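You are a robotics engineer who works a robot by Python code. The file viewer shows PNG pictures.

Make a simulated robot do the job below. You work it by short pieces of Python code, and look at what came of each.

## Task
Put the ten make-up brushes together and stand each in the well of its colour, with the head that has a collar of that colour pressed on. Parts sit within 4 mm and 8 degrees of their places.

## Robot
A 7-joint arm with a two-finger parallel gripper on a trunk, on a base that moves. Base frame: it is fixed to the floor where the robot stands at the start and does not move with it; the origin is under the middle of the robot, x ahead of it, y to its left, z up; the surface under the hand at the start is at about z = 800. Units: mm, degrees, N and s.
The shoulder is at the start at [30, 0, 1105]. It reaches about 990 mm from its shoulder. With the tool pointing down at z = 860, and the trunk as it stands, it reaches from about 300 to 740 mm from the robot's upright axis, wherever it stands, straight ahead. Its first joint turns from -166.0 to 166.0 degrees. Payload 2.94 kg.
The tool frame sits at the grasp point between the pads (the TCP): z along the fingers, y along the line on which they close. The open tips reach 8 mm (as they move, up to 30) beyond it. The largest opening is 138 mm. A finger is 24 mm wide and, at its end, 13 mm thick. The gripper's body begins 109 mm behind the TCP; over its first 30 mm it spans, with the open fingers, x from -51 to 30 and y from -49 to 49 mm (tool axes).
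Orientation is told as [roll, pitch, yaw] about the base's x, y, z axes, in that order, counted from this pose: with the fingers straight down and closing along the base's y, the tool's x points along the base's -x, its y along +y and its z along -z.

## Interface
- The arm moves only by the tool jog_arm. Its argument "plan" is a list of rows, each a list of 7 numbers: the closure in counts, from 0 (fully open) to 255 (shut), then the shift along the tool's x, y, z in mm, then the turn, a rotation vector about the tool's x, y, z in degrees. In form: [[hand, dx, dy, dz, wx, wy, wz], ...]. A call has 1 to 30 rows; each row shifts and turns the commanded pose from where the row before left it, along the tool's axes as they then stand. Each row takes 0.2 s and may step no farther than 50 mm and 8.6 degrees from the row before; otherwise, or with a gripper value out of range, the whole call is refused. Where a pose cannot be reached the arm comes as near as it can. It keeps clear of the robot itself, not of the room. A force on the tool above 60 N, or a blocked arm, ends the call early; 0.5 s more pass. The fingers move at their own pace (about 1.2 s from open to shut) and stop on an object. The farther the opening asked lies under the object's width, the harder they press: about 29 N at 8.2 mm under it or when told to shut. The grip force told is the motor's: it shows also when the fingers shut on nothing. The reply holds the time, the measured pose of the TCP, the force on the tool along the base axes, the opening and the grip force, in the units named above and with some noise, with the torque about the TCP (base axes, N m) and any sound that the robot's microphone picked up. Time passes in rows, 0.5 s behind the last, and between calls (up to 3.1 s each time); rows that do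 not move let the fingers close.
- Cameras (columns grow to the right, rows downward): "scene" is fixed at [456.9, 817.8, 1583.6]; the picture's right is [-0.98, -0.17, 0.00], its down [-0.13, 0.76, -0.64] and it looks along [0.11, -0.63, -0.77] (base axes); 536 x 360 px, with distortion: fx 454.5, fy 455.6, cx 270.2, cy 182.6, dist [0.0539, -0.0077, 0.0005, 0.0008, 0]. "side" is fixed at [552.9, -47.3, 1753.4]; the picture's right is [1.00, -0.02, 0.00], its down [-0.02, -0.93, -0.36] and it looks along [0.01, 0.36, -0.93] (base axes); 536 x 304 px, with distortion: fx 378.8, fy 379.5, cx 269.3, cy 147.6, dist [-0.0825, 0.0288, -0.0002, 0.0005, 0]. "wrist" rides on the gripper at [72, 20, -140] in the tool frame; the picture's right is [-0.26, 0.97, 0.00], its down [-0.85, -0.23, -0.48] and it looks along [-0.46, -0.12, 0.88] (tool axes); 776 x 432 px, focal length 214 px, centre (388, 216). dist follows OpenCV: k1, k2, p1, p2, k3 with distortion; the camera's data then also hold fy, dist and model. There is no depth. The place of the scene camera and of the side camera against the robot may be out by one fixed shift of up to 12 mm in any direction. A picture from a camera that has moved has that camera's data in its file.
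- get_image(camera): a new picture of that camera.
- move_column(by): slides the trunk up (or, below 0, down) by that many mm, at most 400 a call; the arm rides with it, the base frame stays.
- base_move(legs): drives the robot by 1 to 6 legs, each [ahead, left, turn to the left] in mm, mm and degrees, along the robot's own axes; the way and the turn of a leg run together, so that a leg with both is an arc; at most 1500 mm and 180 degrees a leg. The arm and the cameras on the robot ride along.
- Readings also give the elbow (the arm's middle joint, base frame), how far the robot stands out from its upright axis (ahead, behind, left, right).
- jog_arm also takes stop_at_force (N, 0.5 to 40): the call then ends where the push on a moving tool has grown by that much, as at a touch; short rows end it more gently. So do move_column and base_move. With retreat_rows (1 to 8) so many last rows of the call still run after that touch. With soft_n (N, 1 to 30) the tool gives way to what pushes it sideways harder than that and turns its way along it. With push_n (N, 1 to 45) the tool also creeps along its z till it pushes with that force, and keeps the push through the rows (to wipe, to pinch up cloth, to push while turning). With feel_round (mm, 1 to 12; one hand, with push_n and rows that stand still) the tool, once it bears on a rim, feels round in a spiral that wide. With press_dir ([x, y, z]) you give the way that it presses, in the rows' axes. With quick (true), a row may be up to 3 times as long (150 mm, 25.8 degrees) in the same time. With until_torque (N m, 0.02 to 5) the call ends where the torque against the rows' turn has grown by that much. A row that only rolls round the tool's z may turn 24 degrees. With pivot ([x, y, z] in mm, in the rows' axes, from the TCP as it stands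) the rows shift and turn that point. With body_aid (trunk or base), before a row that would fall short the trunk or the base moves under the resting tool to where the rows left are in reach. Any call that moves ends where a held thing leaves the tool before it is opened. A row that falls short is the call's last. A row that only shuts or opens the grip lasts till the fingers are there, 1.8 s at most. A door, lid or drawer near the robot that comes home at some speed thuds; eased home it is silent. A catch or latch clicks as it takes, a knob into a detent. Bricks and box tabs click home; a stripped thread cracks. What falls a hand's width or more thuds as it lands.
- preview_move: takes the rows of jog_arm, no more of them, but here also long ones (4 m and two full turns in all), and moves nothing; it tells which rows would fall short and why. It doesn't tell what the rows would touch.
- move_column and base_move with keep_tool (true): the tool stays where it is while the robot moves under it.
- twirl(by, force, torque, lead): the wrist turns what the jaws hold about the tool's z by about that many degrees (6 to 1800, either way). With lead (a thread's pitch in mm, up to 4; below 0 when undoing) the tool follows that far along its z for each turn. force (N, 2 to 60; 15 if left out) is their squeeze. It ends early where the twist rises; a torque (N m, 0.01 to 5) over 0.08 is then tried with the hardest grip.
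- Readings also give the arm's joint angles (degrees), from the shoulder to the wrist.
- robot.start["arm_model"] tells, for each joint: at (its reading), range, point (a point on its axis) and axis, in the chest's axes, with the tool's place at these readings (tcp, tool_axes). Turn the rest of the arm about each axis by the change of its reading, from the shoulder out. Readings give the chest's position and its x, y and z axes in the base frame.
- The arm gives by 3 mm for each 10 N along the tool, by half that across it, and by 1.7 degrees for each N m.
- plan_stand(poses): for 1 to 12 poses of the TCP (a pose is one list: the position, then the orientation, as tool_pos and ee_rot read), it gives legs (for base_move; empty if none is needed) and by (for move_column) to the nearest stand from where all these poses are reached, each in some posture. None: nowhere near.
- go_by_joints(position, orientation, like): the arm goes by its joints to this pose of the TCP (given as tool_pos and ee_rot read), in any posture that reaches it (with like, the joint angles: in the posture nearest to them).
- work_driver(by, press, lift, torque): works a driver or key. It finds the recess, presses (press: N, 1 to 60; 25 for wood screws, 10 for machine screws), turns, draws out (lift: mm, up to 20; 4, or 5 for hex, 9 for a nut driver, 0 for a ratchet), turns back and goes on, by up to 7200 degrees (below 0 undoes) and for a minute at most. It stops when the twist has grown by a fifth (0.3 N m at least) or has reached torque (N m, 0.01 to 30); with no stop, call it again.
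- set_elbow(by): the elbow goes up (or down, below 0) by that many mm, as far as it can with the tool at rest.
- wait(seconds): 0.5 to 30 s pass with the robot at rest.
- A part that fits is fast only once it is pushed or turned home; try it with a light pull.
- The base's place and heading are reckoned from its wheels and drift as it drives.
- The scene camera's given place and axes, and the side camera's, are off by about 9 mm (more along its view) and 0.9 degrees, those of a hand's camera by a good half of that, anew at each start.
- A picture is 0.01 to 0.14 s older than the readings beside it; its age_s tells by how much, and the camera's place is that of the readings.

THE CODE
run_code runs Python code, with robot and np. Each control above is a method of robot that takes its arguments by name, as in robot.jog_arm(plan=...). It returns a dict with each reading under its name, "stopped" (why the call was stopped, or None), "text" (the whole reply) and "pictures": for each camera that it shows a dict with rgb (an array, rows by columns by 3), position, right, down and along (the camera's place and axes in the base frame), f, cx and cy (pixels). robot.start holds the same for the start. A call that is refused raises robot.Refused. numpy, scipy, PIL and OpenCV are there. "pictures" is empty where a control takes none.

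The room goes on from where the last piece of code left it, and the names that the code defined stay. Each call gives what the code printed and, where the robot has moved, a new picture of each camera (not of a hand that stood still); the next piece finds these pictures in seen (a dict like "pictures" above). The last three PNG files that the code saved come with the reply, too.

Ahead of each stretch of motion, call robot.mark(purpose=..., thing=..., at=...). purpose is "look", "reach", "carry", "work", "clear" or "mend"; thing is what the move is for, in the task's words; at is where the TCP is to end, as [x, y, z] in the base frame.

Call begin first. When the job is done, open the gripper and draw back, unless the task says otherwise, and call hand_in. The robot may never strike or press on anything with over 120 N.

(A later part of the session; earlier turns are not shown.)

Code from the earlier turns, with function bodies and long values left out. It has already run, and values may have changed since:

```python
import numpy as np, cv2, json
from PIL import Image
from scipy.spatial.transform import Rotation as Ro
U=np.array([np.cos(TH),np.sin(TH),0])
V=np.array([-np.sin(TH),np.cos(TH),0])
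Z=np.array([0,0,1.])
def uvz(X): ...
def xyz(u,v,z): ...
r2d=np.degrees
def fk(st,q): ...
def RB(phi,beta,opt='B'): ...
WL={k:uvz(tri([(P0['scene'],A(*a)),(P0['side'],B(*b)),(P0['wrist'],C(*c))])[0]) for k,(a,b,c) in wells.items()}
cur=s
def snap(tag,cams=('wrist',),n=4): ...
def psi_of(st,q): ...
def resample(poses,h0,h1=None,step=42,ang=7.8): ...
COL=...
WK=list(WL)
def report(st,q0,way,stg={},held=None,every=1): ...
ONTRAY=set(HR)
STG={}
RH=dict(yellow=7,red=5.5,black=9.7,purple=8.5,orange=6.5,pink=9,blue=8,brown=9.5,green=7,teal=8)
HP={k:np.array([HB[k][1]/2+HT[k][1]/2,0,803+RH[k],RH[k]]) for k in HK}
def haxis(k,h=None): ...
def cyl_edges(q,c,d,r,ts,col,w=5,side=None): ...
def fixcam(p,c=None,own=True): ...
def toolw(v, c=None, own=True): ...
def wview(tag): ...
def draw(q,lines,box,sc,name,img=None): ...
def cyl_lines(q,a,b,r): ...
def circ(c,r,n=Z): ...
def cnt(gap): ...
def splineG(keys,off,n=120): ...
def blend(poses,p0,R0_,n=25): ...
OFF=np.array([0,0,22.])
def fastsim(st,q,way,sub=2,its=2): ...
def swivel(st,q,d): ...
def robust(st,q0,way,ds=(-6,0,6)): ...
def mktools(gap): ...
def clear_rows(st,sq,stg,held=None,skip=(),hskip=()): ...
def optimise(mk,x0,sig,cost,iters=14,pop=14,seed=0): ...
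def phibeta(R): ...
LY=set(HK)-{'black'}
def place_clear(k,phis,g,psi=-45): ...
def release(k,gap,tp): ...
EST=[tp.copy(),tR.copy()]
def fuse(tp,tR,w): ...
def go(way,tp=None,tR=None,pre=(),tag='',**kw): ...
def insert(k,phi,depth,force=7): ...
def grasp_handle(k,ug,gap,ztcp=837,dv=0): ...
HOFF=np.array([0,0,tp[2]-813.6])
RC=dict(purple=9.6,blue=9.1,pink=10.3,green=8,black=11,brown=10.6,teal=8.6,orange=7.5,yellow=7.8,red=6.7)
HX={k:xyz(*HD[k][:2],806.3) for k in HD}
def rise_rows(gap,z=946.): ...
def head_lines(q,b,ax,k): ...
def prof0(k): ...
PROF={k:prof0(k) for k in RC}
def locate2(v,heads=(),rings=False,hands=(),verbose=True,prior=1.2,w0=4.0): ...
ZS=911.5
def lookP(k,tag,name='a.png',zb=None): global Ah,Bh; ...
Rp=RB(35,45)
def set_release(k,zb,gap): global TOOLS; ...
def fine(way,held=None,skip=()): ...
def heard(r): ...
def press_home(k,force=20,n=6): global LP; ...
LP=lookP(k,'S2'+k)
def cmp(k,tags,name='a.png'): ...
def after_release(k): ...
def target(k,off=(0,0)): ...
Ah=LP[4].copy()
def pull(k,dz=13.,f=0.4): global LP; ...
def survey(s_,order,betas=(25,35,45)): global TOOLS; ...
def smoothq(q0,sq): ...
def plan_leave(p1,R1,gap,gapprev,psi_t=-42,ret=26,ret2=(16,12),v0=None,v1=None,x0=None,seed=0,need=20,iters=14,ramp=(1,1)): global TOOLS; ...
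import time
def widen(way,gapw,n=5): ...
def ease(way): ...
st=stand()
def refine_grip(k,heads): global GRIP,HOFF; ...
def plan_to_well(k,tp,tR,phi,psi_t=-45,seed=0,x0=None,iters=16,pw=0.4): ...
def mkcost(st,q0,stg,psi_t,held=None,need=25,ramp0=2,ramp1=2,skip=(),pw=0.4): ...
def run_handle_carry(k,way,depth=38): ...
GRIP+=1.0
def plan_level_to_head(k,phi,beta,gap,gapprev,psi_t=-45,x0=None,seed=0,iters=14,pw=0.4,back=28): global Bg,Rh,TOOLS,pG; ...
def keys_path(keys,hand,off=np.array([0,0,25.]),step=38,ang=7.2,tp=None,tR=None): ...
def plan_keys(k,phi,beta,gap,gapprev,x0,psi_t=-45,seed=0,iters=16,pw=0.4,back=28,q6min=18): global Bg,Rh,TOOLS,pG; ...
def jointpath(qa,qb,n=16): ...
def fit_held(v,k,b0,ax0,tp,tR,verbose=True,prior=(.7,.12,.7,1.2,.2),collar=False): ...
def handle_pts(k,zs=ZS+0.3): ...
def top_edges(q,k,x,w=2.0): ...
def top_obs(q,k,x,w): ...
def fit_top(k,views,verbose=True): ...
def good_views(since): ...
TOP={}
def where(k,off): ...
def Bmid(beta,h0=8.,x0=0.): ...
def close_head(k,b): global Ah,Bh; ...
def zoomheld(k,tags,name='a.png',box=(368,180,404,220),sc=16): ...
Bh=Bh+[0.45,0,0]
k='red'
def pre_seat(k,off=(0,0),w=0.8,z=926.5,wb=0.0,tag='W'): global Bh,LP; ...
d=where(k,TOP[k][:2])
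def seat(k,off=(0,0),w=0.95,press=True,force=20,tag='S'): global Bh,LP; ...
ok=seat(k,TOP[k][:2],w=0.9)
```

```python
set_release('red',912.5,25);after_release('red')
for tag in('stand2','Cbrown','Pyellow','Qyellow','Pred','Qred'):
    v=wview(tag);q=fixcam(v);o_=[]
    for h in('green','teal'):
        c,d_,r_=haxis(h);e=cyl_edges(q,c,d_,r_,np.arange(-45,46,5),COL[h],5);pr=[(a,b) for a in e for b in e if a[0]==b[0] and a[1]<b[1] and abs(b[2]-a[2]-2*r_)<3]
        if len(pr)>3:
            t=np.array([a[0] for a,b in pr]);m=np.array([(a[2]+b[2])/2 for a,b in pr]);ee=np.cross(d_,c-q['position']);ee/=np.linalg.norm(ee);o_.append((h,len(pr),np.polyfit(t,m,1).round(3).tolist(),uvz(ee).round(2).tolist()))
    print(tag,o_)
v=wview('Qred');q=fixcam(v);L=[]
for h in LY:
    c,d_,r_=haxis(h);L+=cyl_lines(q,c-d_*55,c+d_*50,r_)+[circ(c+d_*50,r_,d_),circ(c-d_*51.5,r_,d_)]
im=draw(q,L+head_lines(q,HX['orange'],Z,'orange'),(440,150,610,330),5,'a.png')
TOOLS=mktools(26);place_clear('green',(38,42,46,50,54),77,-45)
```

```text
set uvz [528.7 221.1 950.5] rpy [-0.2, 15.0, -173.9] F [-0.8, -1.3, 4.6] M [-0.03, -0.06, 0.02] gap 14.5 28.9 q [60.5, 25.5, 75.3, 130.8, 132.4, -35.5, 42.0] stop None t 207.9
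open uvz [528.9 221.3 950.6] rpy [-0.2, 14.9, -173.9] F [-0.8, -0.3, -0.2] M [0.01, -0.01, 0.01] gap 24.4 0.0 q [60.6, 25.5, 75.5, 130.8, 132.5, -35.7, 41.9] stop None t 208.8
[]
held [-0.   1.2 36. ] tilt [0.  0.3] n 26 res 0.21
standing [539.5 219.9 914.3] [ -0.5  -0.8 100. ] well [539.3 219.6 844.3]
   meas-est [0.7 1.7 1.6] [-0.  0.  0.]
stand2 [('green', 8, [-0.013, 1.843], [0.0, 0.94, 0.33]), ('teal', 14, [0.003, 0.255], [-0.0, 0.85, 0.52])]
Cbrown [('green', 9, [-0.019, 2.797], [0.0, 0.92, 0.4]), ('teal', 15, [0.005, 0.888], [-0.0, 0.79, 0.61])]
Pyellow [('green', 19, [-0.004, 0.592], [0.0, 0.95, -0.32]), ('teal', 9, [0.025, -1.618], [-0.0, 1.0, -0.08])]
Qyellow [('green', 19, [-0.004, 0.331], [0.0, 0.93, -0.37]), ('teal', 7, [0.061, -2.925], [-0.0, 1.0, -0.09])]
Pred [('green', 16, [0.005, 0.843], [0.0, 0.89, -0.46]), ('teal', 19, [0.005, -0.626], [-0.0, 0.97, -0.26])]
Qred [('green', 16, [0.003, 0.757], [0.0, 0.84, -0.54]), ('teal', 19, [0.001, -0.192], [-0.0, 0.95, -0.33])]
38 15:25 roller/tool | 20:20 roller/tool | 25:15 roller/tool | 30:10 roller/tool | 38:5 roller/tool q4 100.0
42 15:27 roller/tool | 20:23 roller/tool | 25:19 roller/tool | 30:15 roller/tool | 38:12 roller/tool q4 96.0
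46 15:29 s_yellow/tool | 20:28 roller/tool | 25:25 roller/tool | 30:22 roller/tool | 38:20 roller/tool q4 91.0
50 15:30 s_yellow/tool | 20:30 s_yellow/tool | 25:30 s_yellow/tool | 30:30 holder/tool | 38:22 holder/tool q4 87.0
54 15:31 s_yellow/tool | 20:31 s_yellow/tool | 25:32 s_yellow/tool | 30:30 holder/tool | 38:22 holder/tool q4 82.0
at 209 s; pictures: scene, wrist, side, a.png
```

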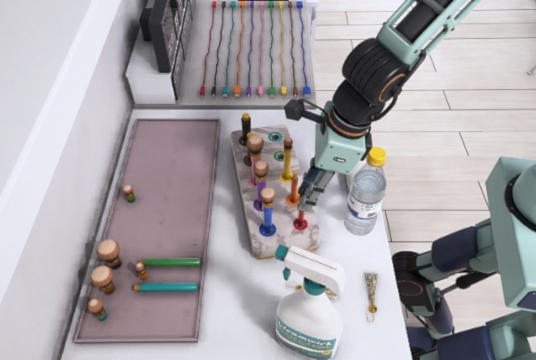

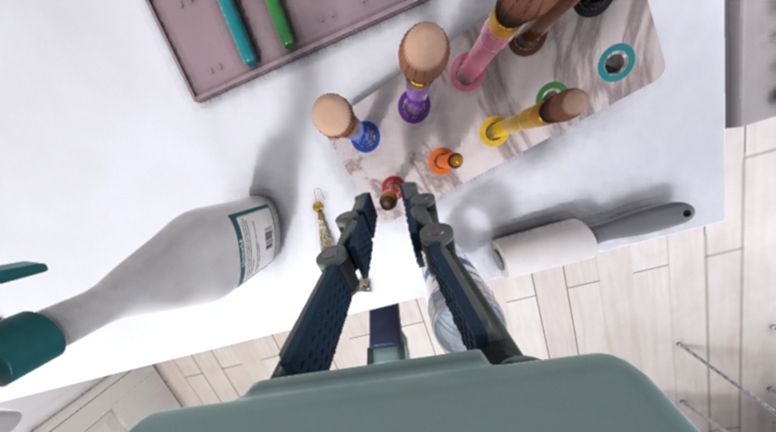

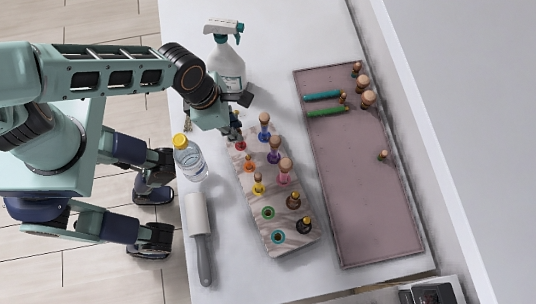

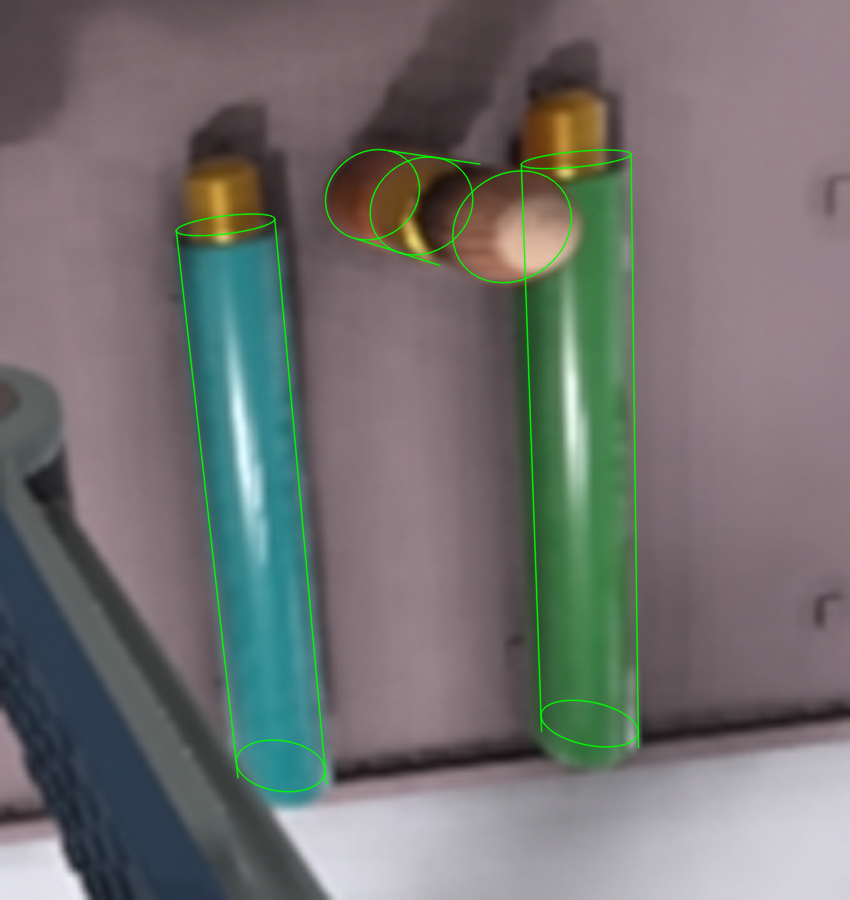

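```python
HP['green'][0]=287.0;HP['teal'][0]=339.2;k='green'
way,info=plan_leave(xyz(810,287,886),RB(0,0),26,25,psi_t=-35,ret=24,ret2=(14,14),v0=Z*16,v1=Z*12-U*4,x0=[0,20,40,0,10,30,0,0,0,0,0],need=20)
```

```text
cost 51.2 [ 13.4   3.7  37.3  -1.6   0.6  40.3   8.5 -15.7  12.7  -0.1  -0. ]
0 [523.8 221.3 971.6] w [ 453.  225. 1234.] [ 68.  24.  83. 131. 137. -38.  38.] psi -26 dq 7.0 5 s_red/tool  err 0.0
3 [ 573.2  233.2 1016.3] w [ 481.  220. 1272.] [ 68.  28.  87. 123. 138. -41.  31.] psi -31 dq 8.0 27 s_blue/tool  err 0.0
6 [674.6 255.6 994.2] w [ 567.  215. 1241.] [ 48.  41.  72. 109. 129. -40.  25.] psi -41 dq 7.0 56 s_blue/tool  err 0.0
9 [765.4 278.8 940.1] w [ 725.  266. 1209.] [ 19.  58.  58.  72. 130. -66.  24.] psi -47 dq 15.0 26 cab/fore  err 0.0
11 [810. 287. 886.] w [ 810.  287. 1158.] [  2.  74.  53.  38. 129. -82.  17.] psi -50 dq 16.0 11 h_orange/tool  err 0.0
12 [(10, -51, -82, 138, 127), (10, -50, -82, 141, 129), (10, -48, -81, 144, 131)] [ 5. 22. 33. 27. 20. 33. 56. 57. 32. 26. 39. 11.] 
[[531.0, 221.0, 944.0], [528.0, 221.0, 971.0], [547.0, 226.0, 988.0], [583.0, 235.0, 989.0], [619.0, 244.0, 989.0], [655.0, 252.0, 984.0], [686.0, 260.0, 968.0], [715.0, 267.0, 949.0], [743.0, 273.0, 931.0], [770.0, 280.0, 911.0], [794.0, 286.0, 888.0], [810.0, 287.0, 857.0]]
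[(4.5, 's_red', 0.0, 'tool', 'smooth'), (10.9, 'h_orange', 12.0, 'tool', 'raw'), (19.9, 's_blue', 5.2, 'tool', 'raw'), (25.6, 'cab', 10.5, 'fore', 'smooth')]
at 209 s; pictures: none, as the robot has not moved
```

```python
def look_handle(k,tag):
    o=snap(tag,('wrist',));v=o['wrist'];tp,tR=locate2(v,[h for h in ONTRAY],WK,list(LY),prior=2.0)
    print('tcp',uvz(tp),'grip pt',uvz(tp+tR@OFF),'handle v',HP[k][0],Ro.from_matrix(RB(0,0).T@tR).as_rotvec(degrees=True),list(v['obs']),list(v['ho']),'psi',round(psi_of(st,np.array(cur['joint angles']))))
    q=fixcam(v);L=[]
    for h in LY:
        c,d_,r_=haxis(h);L+=cyl_lines(q,c-d_*55,c+d_*48.3,r_)+[circ(c+d_*48.3,r_,d_)]
    for h in ONTRAY: L+=head_lines(q,HX[h],Z,h)
    draw(q,L,(250,60,520,300),4,'a.png');return tp,tR
robot.mark(purpose='reach',thing='green brush handle',at=[float(a) for a in xyz(811,287,837.5)])
r=go(ease(way),tag='Pgh');tp,tR=look_handle('green','Pgh')
```

```text
Pgh uvz [809.1 286.7 885.1] rpy [-0.1, -0.2, -170.0] F [-0.7, -0.1, -0.4] M [0.01, 0.03, -0.04] gap 26.0 0.1 q [2.4, 73.8, 52.6, 38.2, 129.8, -82.0, 17.3] stop None t 212.3
view shift [-1.1 -1.3 -0.3] [0.0, -0.4, -0.06] {'orange': (34, 0.48), 'black': (40, 0.34), 'brown': (31, 0.43), 'green': (33, 0.29), 'teal': (36, 0.46)}
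tcp [808.9 284.7 884.1] grip pt [809.  284.7 862.1] handle v 287.0 [-0.   0.2  0. ] ['black', 'teal', 'brown', 'green', 'yellow', 'purple'] ['green', 'teal'] psi -50
at 212 s; pictures: scene, wrist, side, a.png
```

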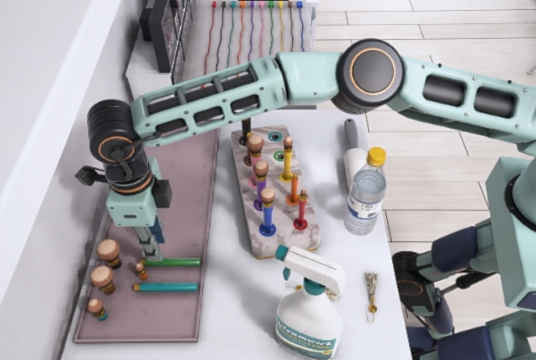

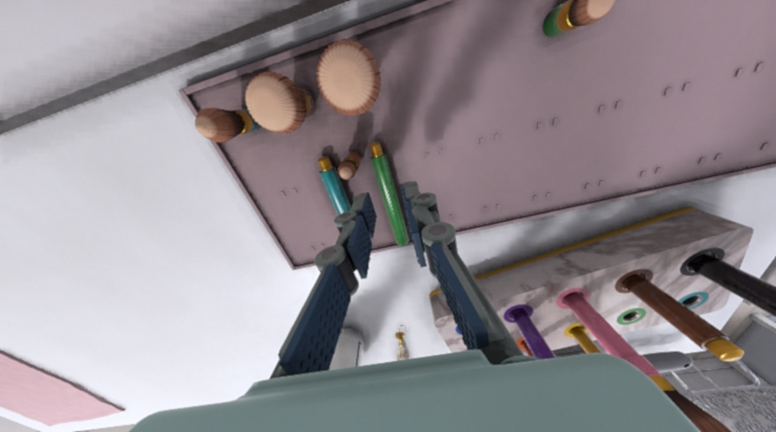

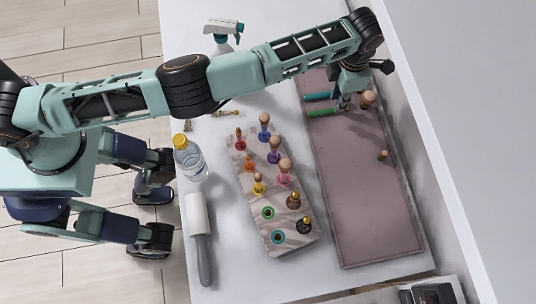

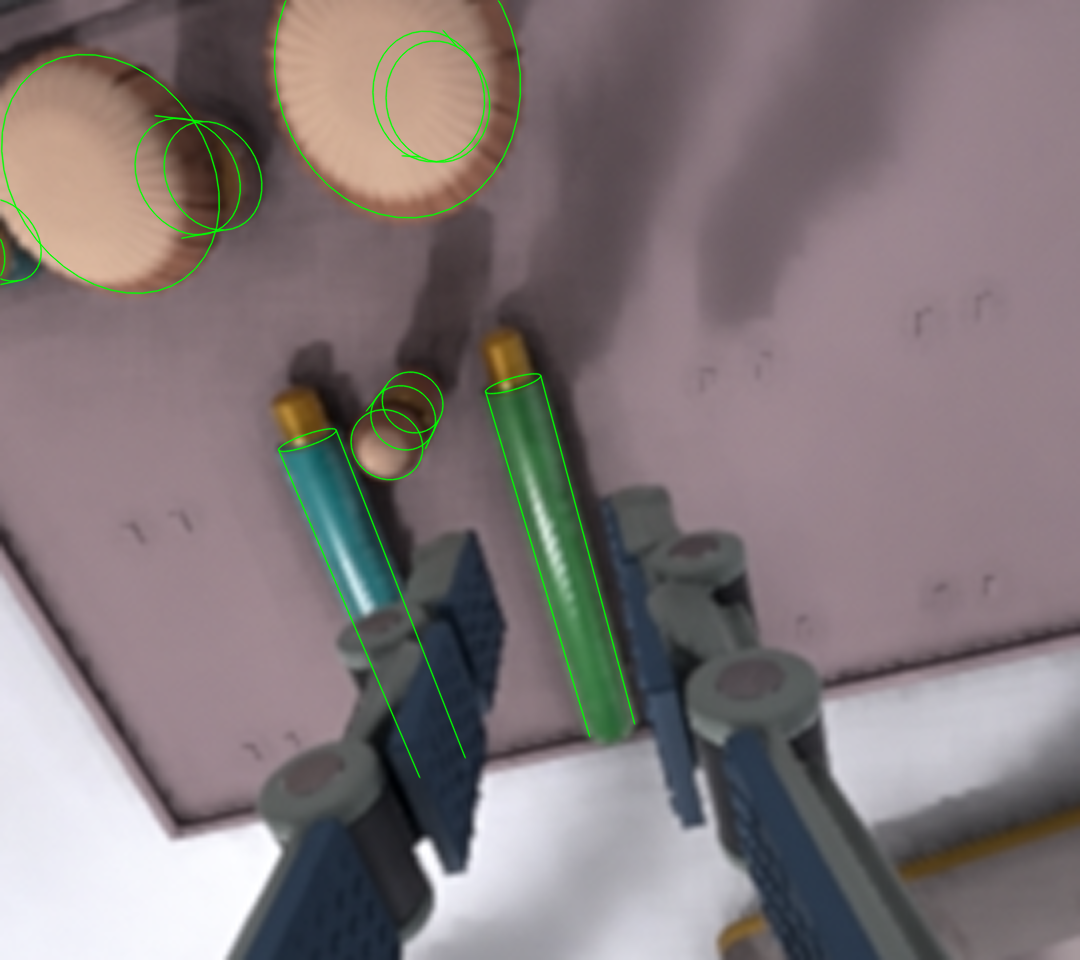

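```python
fuse(tp,tR,0.7)
res=grasp_handle('green',810.5,26,837.5)
def refine_grip(k,heads):
    global HOFF,GRIP
    v=wview('C'+k);tp,tR=locate2(v,heads,WK,list(LY),prior=2.0);g=uvz(tp)[0]-732.7;HOFF=np.array([0,0,tp[2]-HP[k][2]]);GRIP=g;r_=RH[k];print(uvz(tp),'g',g,HOFF,list(v['obs']));fuse(tp,tR,0.7)
    q=fixcam(v);a=tp+tR@(HOFF+[-g,0,0]);b=tp+tR@(HOFF+[105.7-g,0,0]);L=cyl_lines(q,a,b,r_)+[circ(b,r_,tR[:,0]),circ(a+tR[:,0]*3.5,r_-.2,tR[:,0])]
    draw(q,L,(290,130,490,310),5,'a.png')
refine_grip('green',list(ONTRAY))
```

```text
meas-est [-1.1 -2.3 -1.9] [-0.  -0.2 -0. ]
down uvz [810.4 287.8 838.4] rpy [-0.1, -0.3, -170.0] F [-0.1, 0.0, -0.1] M [0.02, -0.02, 0.03] gap 26.0 0.1 q [2.0, 77.7, 51.8, 38.2, 128.5, -78.3, 17.7] stop None t 214.5
grip uvz [810.5 287.7 838.3] rpy [-0.1, -0.3, -170.0] F [0.7, -0.4, -0.6] M [-0.02, -0.04, 0.0] gap 14.6 27.7 q [2.0, 77.7, 51.8, 38.2, 128.5, -78.3, 17.7] stop None t 215.2
view shift [-0.2 -2.4 -0.6] [-0.04, -0.01, 0.01] rings [] handles ['teal'] res 0.6
tcp [810.7 286.6 835. ] g 75.7 handle at tool z 21.8 [ 0.  -0.2 -0.2]
   meas-est [ 0.2 -0.4 -2.5] [0.  0.2 0.2]
view shift [ 0.1 -2.2  0.3] [0.05, 0.0, -0.19] {'orange': (21, 0.57), 'black': (45, 0.4), 'brown': (34, 0.7), 'green': (5, 0.35), 'teal': (32, 0.58)}
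[811.1 287.3 835.9] g 78.37251413116974 [ 0.   0.  22.7] ['brown', 'purple']
   meas-est [ 0.4  0.5 -0.1] [ 0.1  0.1 -0.1]
at 215 s; pictures: scene, wrist, side, a.png
```

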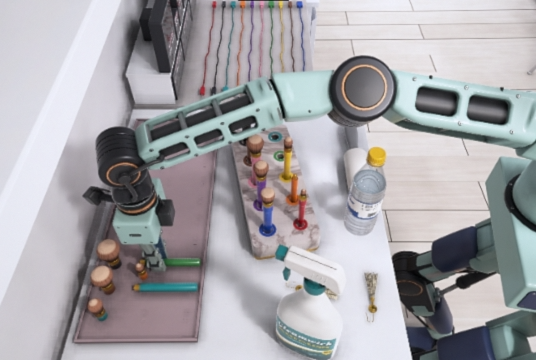

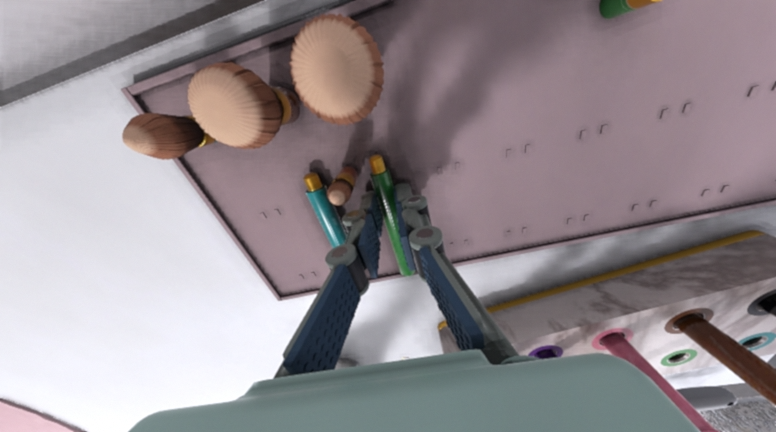

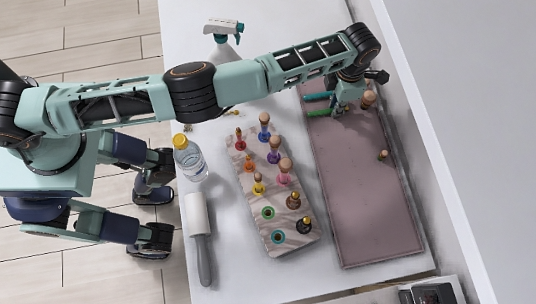

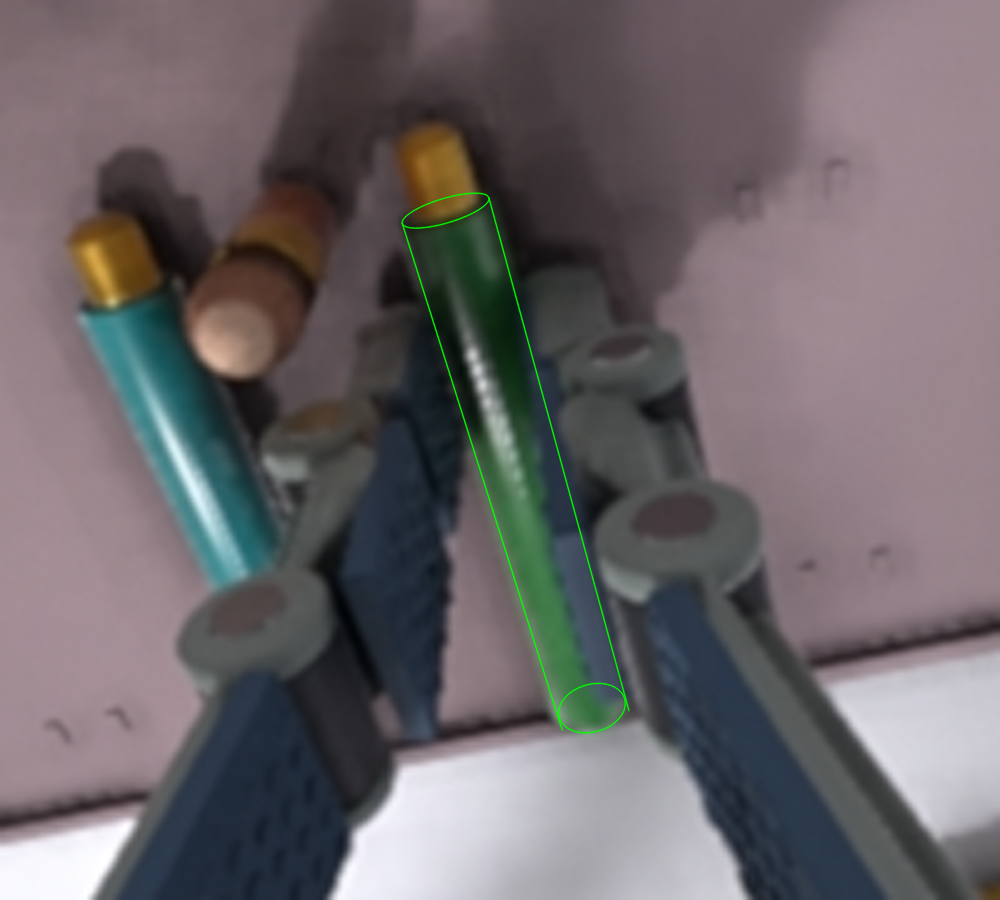

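```python
def plan_well2(k,phi,x0,ds=(-10,-5,0,5),psi_t=-55,seed=0,iters=14,pw=0.25,sig=None):
    tp,tR=EST;q0=np.array(cur['joint angles']);g0=uvz(tp+tR@HOFF);w=WL[k];g=GRIP;ph0,b0=phibeta(tR);Q0=[swivel(st,q0,d) for d in ds]
    def mk(x):
        keys=[(*g0,ph0,b0),(g0[0]-3,g0[1]-2,g0[2]+32,ph0,b0+2),tuple(x[0:5]),tuple(x[5:10]),(*w[:2],w[2]+g+14+max(x[10],0),phi,88),(*w[:2],w[2]+g+12,phi,90)]
        if x[10]<8: keys.pop(4)
        return resample(blend(splineG(keys,HOFF,70),tp,tR,15),cnt(max(0,2*RH[k]-10)),step=38,ang=7.2)
    held=np.array([(x,0,HOFF[2],RH[k]) for x in np.linspace(-g+RH[k],112-g,8)])
    def cost(way):
        if len(way)>28: return 1e4
        c=0
        for d0,q1 in zip(ds,Q0):
            sq=fastsim(st,q1,way,2,2);dq=np.abs(np.diff(np.vstack([q1,sq]),axis=0))[:,[0,2,4,6]].max()
            c+=(max(dq,11)+pw*abs(psi_of(st,sq[-1])-psi_t)+60*(sq[-1,5]<0)+2*max(0,np.abs(sq[:,4]).max()-150)+2*max(0,sq[:,3].max()-144)+2*max(0,sq[:,1].max()-110)+5*np.linalg.norm(fk(st,sq[-1])[0]-way[-1][0]))/len(ds)
            if d0==0:
                n=len(sq);Q,t=smoothq(q0,sq);m=(t>0.4)&(t<n-0.1);Q=Q[m];t=t[m]
                d,dh=clear_rows(st,Q,STG,held);nd=22*np.minimum(1,np.minimum((t+0.3)/3,(n-t+0.3)/2));c+=3*np.maximum(0,nd-d).max()+3*np.maximum(0,nd-dh).max()
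        P=np.array([w_[0] for w_ in way]);return c+1.2*len(way)+0.06*np.linalg.norm(np.diff(P,axis=0),axis=1).sum()+0.12*np.linalg.norm(np.diff(P,2,axis=0),axis=1).sum()
    b_=optimise(mk,x0,sig or [12,20,10,8,6,12,15,10,8,6,10],cost,seed=seed,iters=iters);way=mk(b_[1])
    print('cost',round(b_[0],1),b_[1],len(way));print(robust(st,q0,way,(-14,-10,-5,0,5,10)));return b_[0],way,b_[1]
TOOLS=mktools(15);t0=time.time()
cands=[plan_well2('green',48,x0,seed=s_) for s_,x0 in((0,[770,150,925,-8,28, 680,20,965,12,62,0]),(1,[760,140,935,-18,35, 670,20,965,0,66,0]))];print(time.time()-t0)
```

```text
cost 102.6 [771.2 138.4 923.4   2.5  27.6 684.8  24.2 972.6   8.6  63.1  -7.9] 18
[(14, -58, 64, 115, 29), (18, -61, 62, 119, 25), (14, -31, 76, 124, 52), (10, -26, 80, 129, 57), (12, -33, 75, 133, 51), (17, -40, 72, 138, 45)]
cost 120.0 [778.6 130.3 911.9 -30.4  28.5 683.7  27.3 982.2  16.   64.3  -4.5] 21
[(11, -71, 60, 115, 15), (15, -77, 59, 119, 9), (19, -83, 59, 124, 2), (26, -88, 59, 128, -4), (36, -93, 59, 133, -10), (42, -93, 59, 138, -10)]
79.28780484199524
at 215 s; pictures: none, as the robot has not moved
```

```python
run_handle_carry('green',cands[0][1]);print('psi',psi_of(st,np.array(cur['joint angles'])))
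```

```text
0 [806.2 284.1 872.1] w [ 795.  284. 1144.] [  6.  72.  53.  47. 129. -75.  21.] psi -49 dq 9.0 14 h_orange/tool (15.3, 'h_orange') err 0.0
2 [789.  227.9 912.7] w [ 730.  227. 1178.] [ 21.  60.  55.  71. 126. -60.  25.] psi -45 dq 10.0 51 cab/fore (62.4, 'tray') err 0.0
4 [769.8 160.9 935.3] w [ 663.  157. 1186.] [ 36.  53.  57.  88. 122. -44.  25.] psi -42 dq 8.0 66 s_pink/tool (63.7, 'holder') err 0.0
6 [740.2 100.3 958.4] w [ 579.   90. 1177.] [ 51.  46.  58. 103. 116. -23.  27.] psi -38 dq 11.0 50 s_pink/tool (51.6, 'holder') err 0.0
8 [703.8  48.6 976.3] w [ 496.   29. 1150.] [ 58.  37.  46. 115. 109.   6.  30.] psi -26 dq 17.0 41 s_pink/tool (18.2, 's_brown') err 0.0
10 [662.8  21.  982.6] w [ 422.  -16. 1103.] [ 65.  37.  39. 122. 112.  31.  17.] psi -22 dq 11.0 44 s_black/tool (13.1, 's_black') err 0.0
12 [624.8  18.3 975.5] w [ 374.  -59. 1048.] [ 72.  46.  36. 121.  96.  46.  15.] psi -26 dq 10.0 32 s_brown/tool (13.0, 's_brown') err 0.0
14 [595.6  16.6 963.5] w [ 359. -113.  999.] [ 74.  55.  32. 113.  77.  59.  22.] psi -27 dq 9.0 30 s_brown/tool (21.8, 's_brown') err 0.0
16 [571.6  17.9 945.9] w [ 368. -162.  956.] [ 71.  63.  29. 100.  62.  73.  28.] psi -26 dq 7.0 35 s_brown/tool (18.7, 'holder') err 0.0
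17 [560.9  20.1 934.7] w [ 379. -182.  935.] [70. 67. 27. 94. 56. 79. 31.] psi -26 dq 7.0 32 s_yellow/tool (8.3, 'holder') err 0.0
[(1.8, 'tray', 0.0, 'tool', 'smooth'), (2.3, 'H:tray', 0.0, 'smooth'), (7.8, 'table', 0.0, 'tool', 'smooth'), (8.0, 'h_orange', 0.0, 'tool', 'smooth'), (8.3, 'H:holder', 18.0, 'raw'), (8.3, 'H:table', 0.0, 'smooth'), (11.5, 'H:h_orange', 0.0, 'raw'), (12.8, 'H:s_black', 11.2, 'raw'), (13.0, 'H:s_brown', 13.0, 'raw')]
Hgreen uvz [560.2  21.6 935.6] rpy [-102.8, 89.5, 135.5] F [0.2, -0.4, -0.5] M [0.01, -0.01, -0.02] gap 14.6 27.6 q [71.0, 67.7, 29.1, 93.6, 54.2, 78.4, 32.5] stop None t 219.3
rings ['green'] shift [-0.2 -0.2 -0.3]
butt model [574.8  37.8 856.9] well [576.1  37.  844.3] axis [  0.4  -0.6 100. ]
wrist dir [-0.8  0.6  0. ] [0.3, 0.0, 0.0, -0.3, -0.5, -0.3, -1.5, 0.7, -0.2, -0.4] [0.2, 0.3, 0.2, -0.0, -0.7, -1.2, -1.0, 0.5, -0.0, -0.1]
scene dir [ 1. -0. -0.] [1.5, 0.6, 0.2] [-0.4, -0.3, -0.5, -0.5, -0.4, -0.4, -0.9, -0.6]
in-hand correction [0.1 0.  0. ]
   meas-est [-0.9  0.4  0.6] [0.3 0.2 0.2]
psi -28.335810278122448
at 219 s; pictures: scene, wrist, side, a.png, b.png
```

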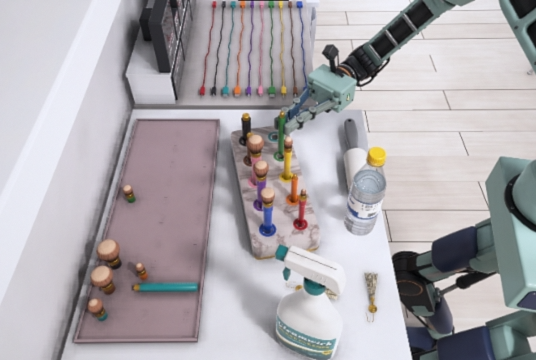

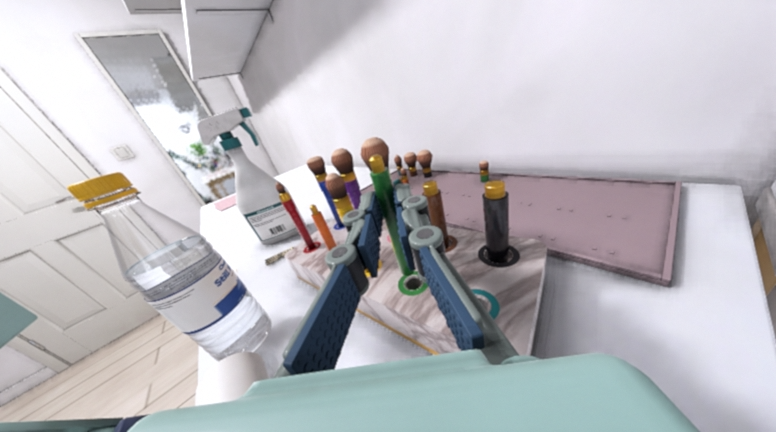

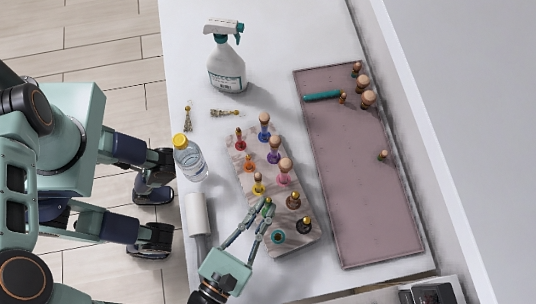

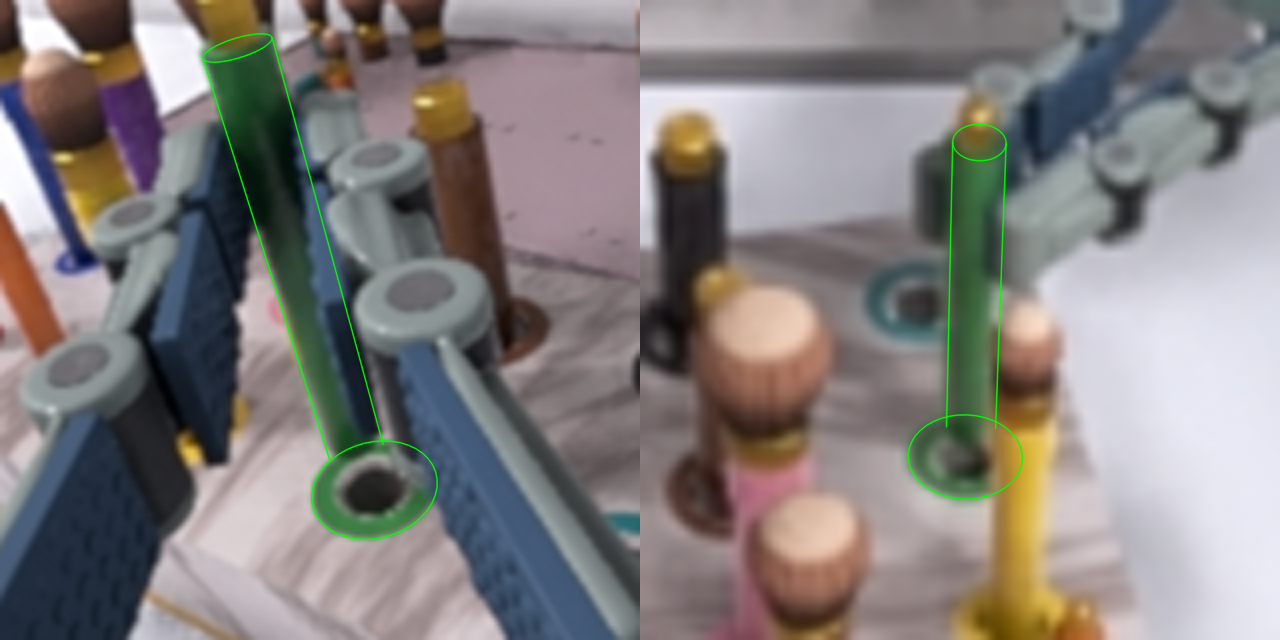

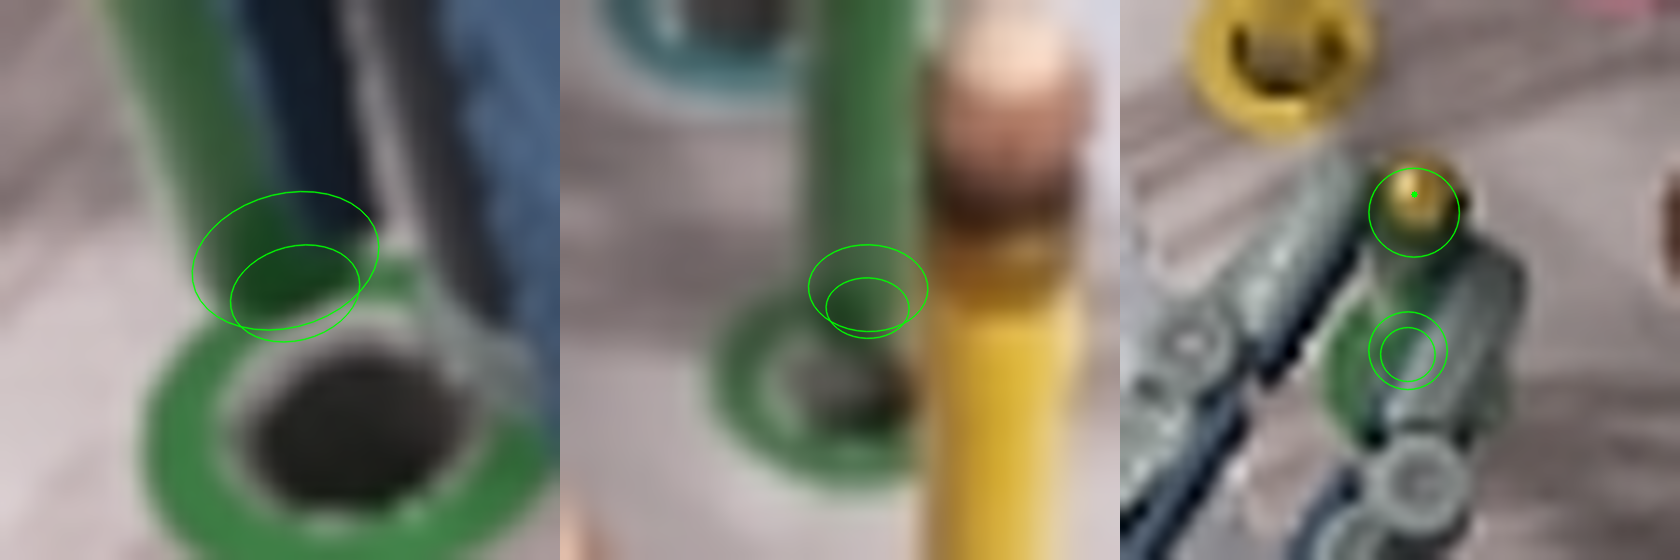

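```python
CORR=xyz(0.55,0.55,0);k='green'
r,zb=insert('green',48,36)
```

```text
ins uvz [559.8  19.2 888.9] rpy [-26.4, 89.8, -148.2] F [0.0, 0.3, -0.2] M [-0.03, 0.03, -0.01] gap 14.6 27.3 q [69.6, 73.7, 27.3, 89.3, 52.8, 78.2, 30.0] stop None t 221.7
butt [574.6  35.1 810.4] well [576.1  37.  844.3]
   meas-est [-0.7 -1.3  2.2] [-0.1  0.1  0.2]
at 222 s; pictures: scene, wrist, side, a.png
```

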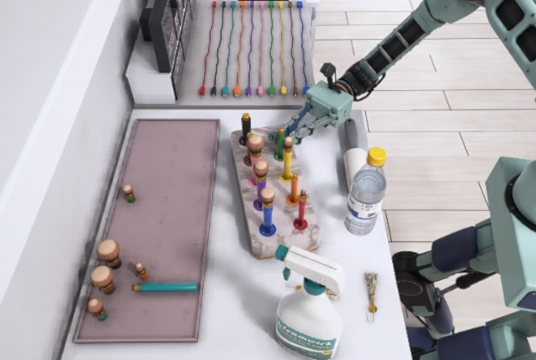

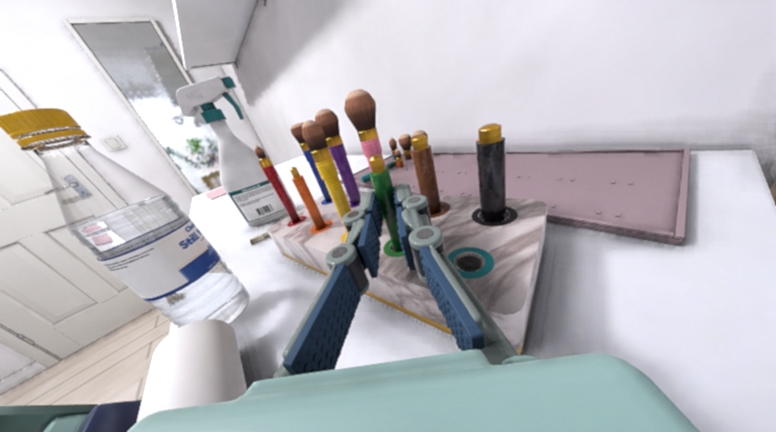

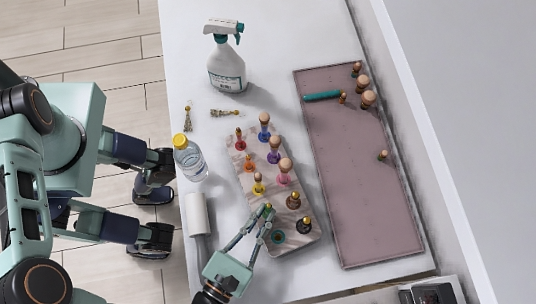

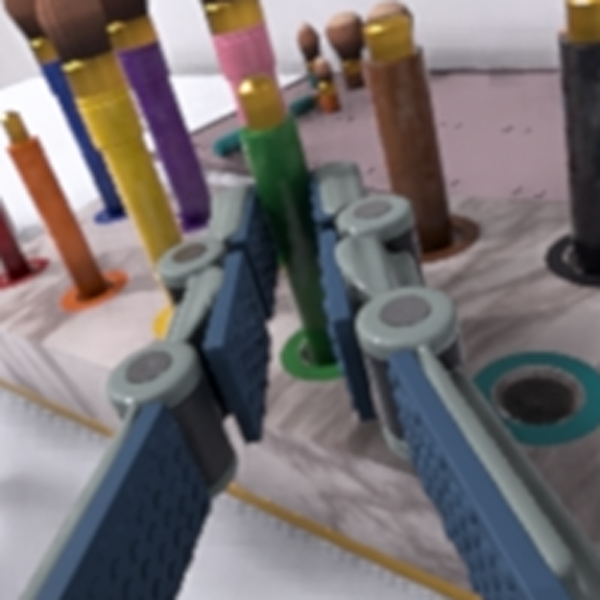

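```python
tp,tR=release('green',27,EST[0]);fuse(tp,tR,0.5)
def plan_back(p1,R1,gap,gapprev,x0,v1,ds=(-8,-4,0,5),psi_t=-40,seed=0,iters=14,pw=0.25,sig=None):
    global TOOLS
    TOOLS=mktools(max(gap,gapprev));off=np.array([0,0,25.]);q0=np.array(cur['joint angles'])
    pre=rise_rows(gapprev,946.);p0,R0_=pre[-1][:2];Q0=[fastsim(st,swivel(st,q0,d),pre)[-1] for d in ds];g0=uvz(p0+R0_@off);ph,b=phibeta(R0_);g1=uvz(p1+R1@off);g1b=uvz(p1+R1@off+v1)
    ph1=r2d(np.arctan2(R1[:,1]@U,-R1[:,1]@V));b1=r2d(np.arccos(-R1[2,2]))
    def mk(x):
        keys=[(*g0,ph,b),(g0[0]+x[0],g0[1]+x[1],g0[2]+22+x[2],ph+x[3],b+x[4]),tuple(x[5:10]),tuple(x[10:15]),(*g1b,ph1,b1+1),(*g1,ph1,b1)]
        return keys_path(keys,cnt(gap),tp=p0,tR=R0_)
    def cost(way):
        if len(way)>25: return 1e4+len(way)
        c=0
        for d0,q1 in zip(ds,Q0):
            sq=fastsim(st,q1,way,2,2);dq=np.abs(np.diff(np.vstack([q1,sq]),axis=0))[:,[0,2,4,6]].max()
            c+=(max(dq,11)+pw*abs(psi_of(st,sq[-1])-psi_t)+60*(sq[-1,5]>0)+2*max(0,np.abs(sq[:,4]).max()-150)+2*max(0,sq[:,3].max()-144)+2*max(0,sq[:,1].max()-110)+5*np.linalg.norm(fk(st,sq[-1])[0]-way[-1][0]))/len(ds)
            if d0==0:
                n=len(sq);Q,t=smoothq(q1,sq);m=(t>0.4)&(t<n-0.1);Q=Q[m];t=t[m]
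                d,dh=clear_rows(st,Q,STG);nd=22*np.minimum(1,np.minimum((t+1)/2,(n-t+0.3)/3));c+=3*np.maximum(0,nd-d).max()
        P=np.array([w_[0] for w_ in way]);return c+1.2*len(way)+0.06*np.linalg.norm(np.diff(P,axis=0),axis=1).sum()+0.12*np.linalg.norm(np.diff(P,2,axis=0),axis=1).sum()
    b_=optimise(mk,x0,sig or [8,8,6,4,4,12,15,10,8,6,12,20,10,8,5],cost,seed=seed,iters=iters);way=pre+mk(b_[1])
    print('cost',round(b_[0],1),b_[1],len(way));print(robust(st,q0,way,(-12,-8,-4,0,5,10)));report(st,q0,way,STG,None,2);fine(way);return way
way=plan_back(xyz(810,339.2,886),RB(0,0),27,27,[10,0,0,-6,-6, 685,45,968,14,58, 770,190,925,2,24],Z*12-U*4-V*6)
```

```text
open uvz [559.9  19.4 888.8] rpy [-23.7, 89.9, -145.6] F [0.6, -0.6, 0.0] M [-0.01, 0.01, 0.01] gap 27.3 0.0 q [69.6, 73.7, 27.3, 89.3, 52.8, 78.1, 29.9] stop None t 222.3
[]
   meas-est [-0.2  0.   0.9] [-0.   0.1  0.1]
cost 69.6 [ 11.2  -0.3  -6.9  -5.2  -2.3 670.5  33.9 988.   12.4  61.4 764.6 200.6 932.3  -3.8  27.4] 19
[(17, -35, -80, 145, 44), (14, -37, -80, 142, 47), (12, -40, -81, 139, 51), (9, -43, -82, 136, 54), (9, -48, -83, 132, 58), (27, -55, -84, 124, 61)]
0 [559.8  18.7 917.3] w [ 378. -184.  918.] [70. 70. 28. 92. 54. 78. 31.] psi -28 dq 4.0 7 s_green/tool  err 0.0
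2 [572.   20.3 964.2] w [ 369. -160.  979.] [ 73.  60.  31. 102.  61.  71.  31.] psi -28 dq 8.0 27 s_green/tool  err 0.0
4 [597.3  23.4 982.2] w [ 366. -109. 1034.] [ 74.  50.  35. 114.  74.  56.  27.] psi -26 dq 7.0 36 s_pink/tool  err 0.0
6 [624.8  26.7 994.7] w [ 384.  -57. 1090.] [ 72.  40.  38. 121.  90.  42.  25.] psi -23 dq 8.0 36 s_pink/tool  err 0.0
8 [ 658.6   33.4 1000.1] w [ 431.   -8. 1143.] [ 64.  32.  41. 121. 100.  25.  32.] psi -20 dq 9.0 38 s_pink/tool  err 0.0
10 [696.8  85.9 988.4] w [ 499.   77. 1175.] [ 49.  28.  41. 118. 114.   4.  36.] psi -18 dq 10.0 32 s_pink/tool  err 0.0
12 [729.6 151.2 970.3] w [ 569.  158. 1190.] [ 36.  33.  42. 109. 121. -16.  41.] psi -22 dq 11.0 53 s_pink/tool  err 0.0
14 [760.  216.9 949.5] w [ 649.  224. 1197.] [ 25.  43.  46.  93. 128. -38.  37.] psi -30 dq 12.0 60 cab/wrist  err 0.0
16 [785.  284.6 927.9] w [ 736.  286. 1195.] [ 12.  56.  48.  69. 134. -62.  29.] psi -38 dq 13.0 33 cab/fore  err 0.0
18 [810.  339.2 886. ] w [ 810.  339. 1158.] [ -5.  74.  46.  34. 136. -82.  19.] psi -44 dq 18.0 11 h_orange/tool  err 0.0
[(6.5, 's_green', 2.2, 'tool', 'smooth'), (10.9, 'h_orange', 19.0, 'tool', 'raw'), (25.4, 'roller', 0.0, 'tool', 'smooth'), (27.2, 'holder', 0.0, 'tool', 'smooth')]
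at 222 s; pictures: scene, wrist, side, b.png
```

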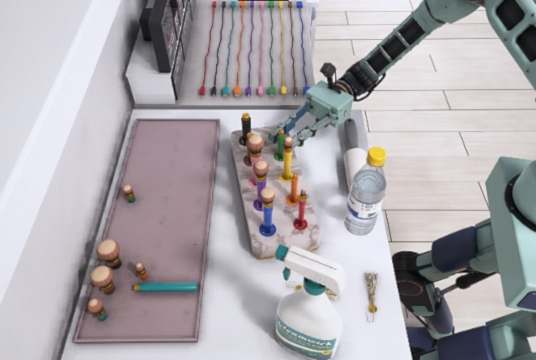

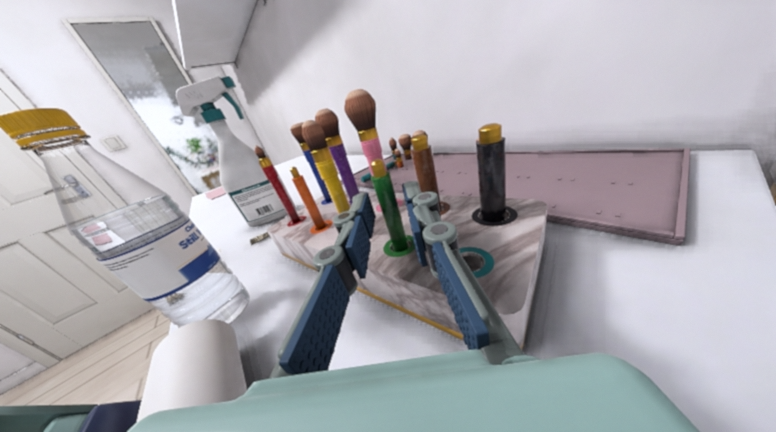

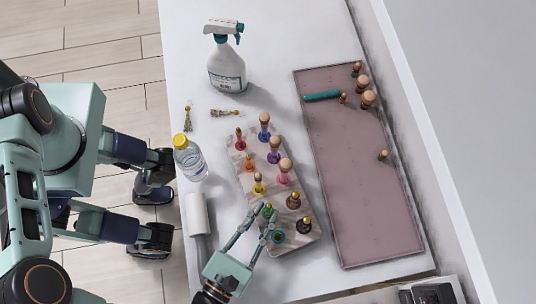

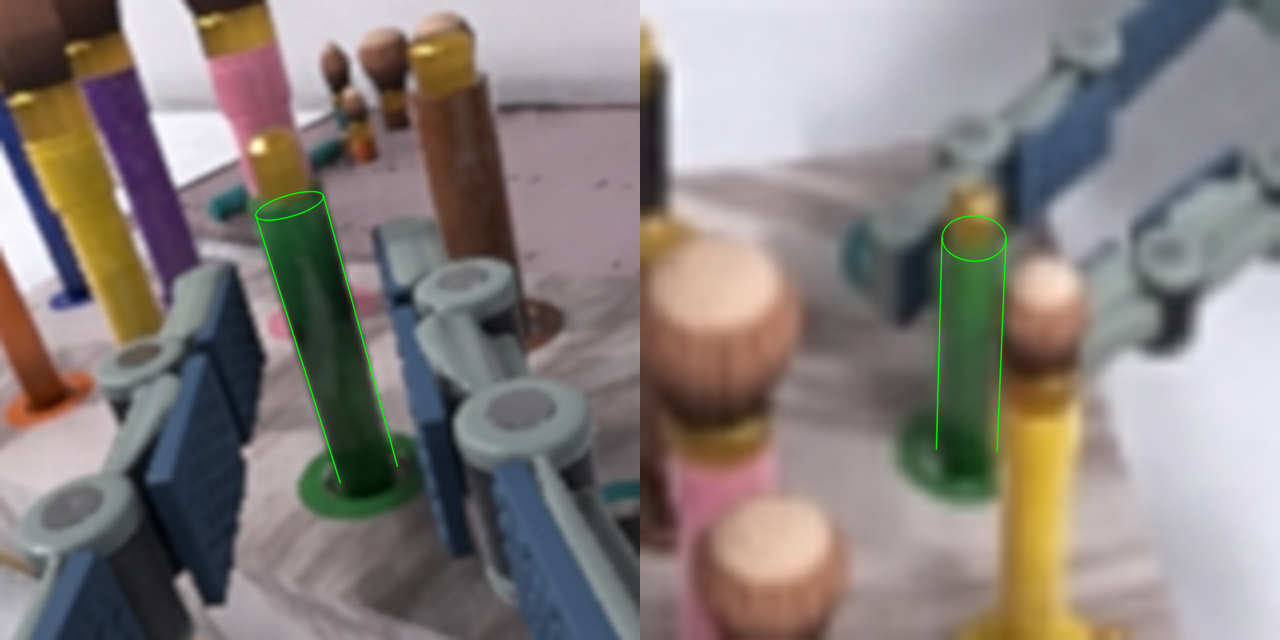

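```python
k='teal'
robot.mark(purpose='reach',thing='teal brush handle',at=[float(a) for a in xyz(810.5,339.2,837.5)])
r=go(ease(way),tag='Pth');tp,tR=look_handle('teal','Pth')
TOOLS=mktools(27);place_clear('teal',(30,34,38,42,46,50),78,-35)
```

```text
Pth uvz [806.9 338.4 886.9] rpy [-0.3, -0.3, -170.3] F [0.6, 0.4, 0.1] M [0.01, -0.01, 0.01] gap 27.3 0.1 q [-4.1, 72.9, 45.7, 36.1, 136.6, -81.1, 19.6] stop None t 227.0
view shift [ 0.7 -2.1 -0. ] [0.05, -0.04, -0.2] {'orange': (24, 0.36), 'black': (38, 0.48), 'brown': (30, 0.39), 'green': (6, 0.5), 'teal': (26, 0.48)}
tcp [808.  337.3 885.1] grip pt [807.9 337.4 863.1] handle v 339.2 [ 0.3 -0.1  0.4] ['black', 'teal', 'brown', 'green', 'yellow', 'purple', 'orange', 'blue'] ['teal'] psi -43
30 15:26 roller/tool | 20:21 roller/tool | 25:16 roller/tool | 30:11 roller/tool | 38:5 roller/tool q4 96.0
34 15:28 s_green/tool | 20:25 roller/tool | 25:21 roller/tool | 30:18 roller/tool | 38:15 roller/tool q4 92.0
38 15:28 s_green/tool | 20:28 s_green/tool | 25:28 s_green/tool | 30:28 s_green/tool | 38:23 holder/tool q4 87.0
42 15:29 s_green/tool | 20:29 s_green/tool | 25:29 s_green/tool | 30:29 s_green/tool | 38:23 holder/tool q4 82.0
46 15:30 s_green/tool | 20:30 s_green/tool | 25:30 s_green/tool | 30:30 s_green/tool | 38:23 holder/tool q4 77.0
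50 15:31 s_green/tool | 20:31 s_green/tool | 25:31 s_green/tool | 30:31 holder/tool | 38:23 holder/tool q4 71.0
at 227 s; pictures: scene, wrist, side, a.png
```

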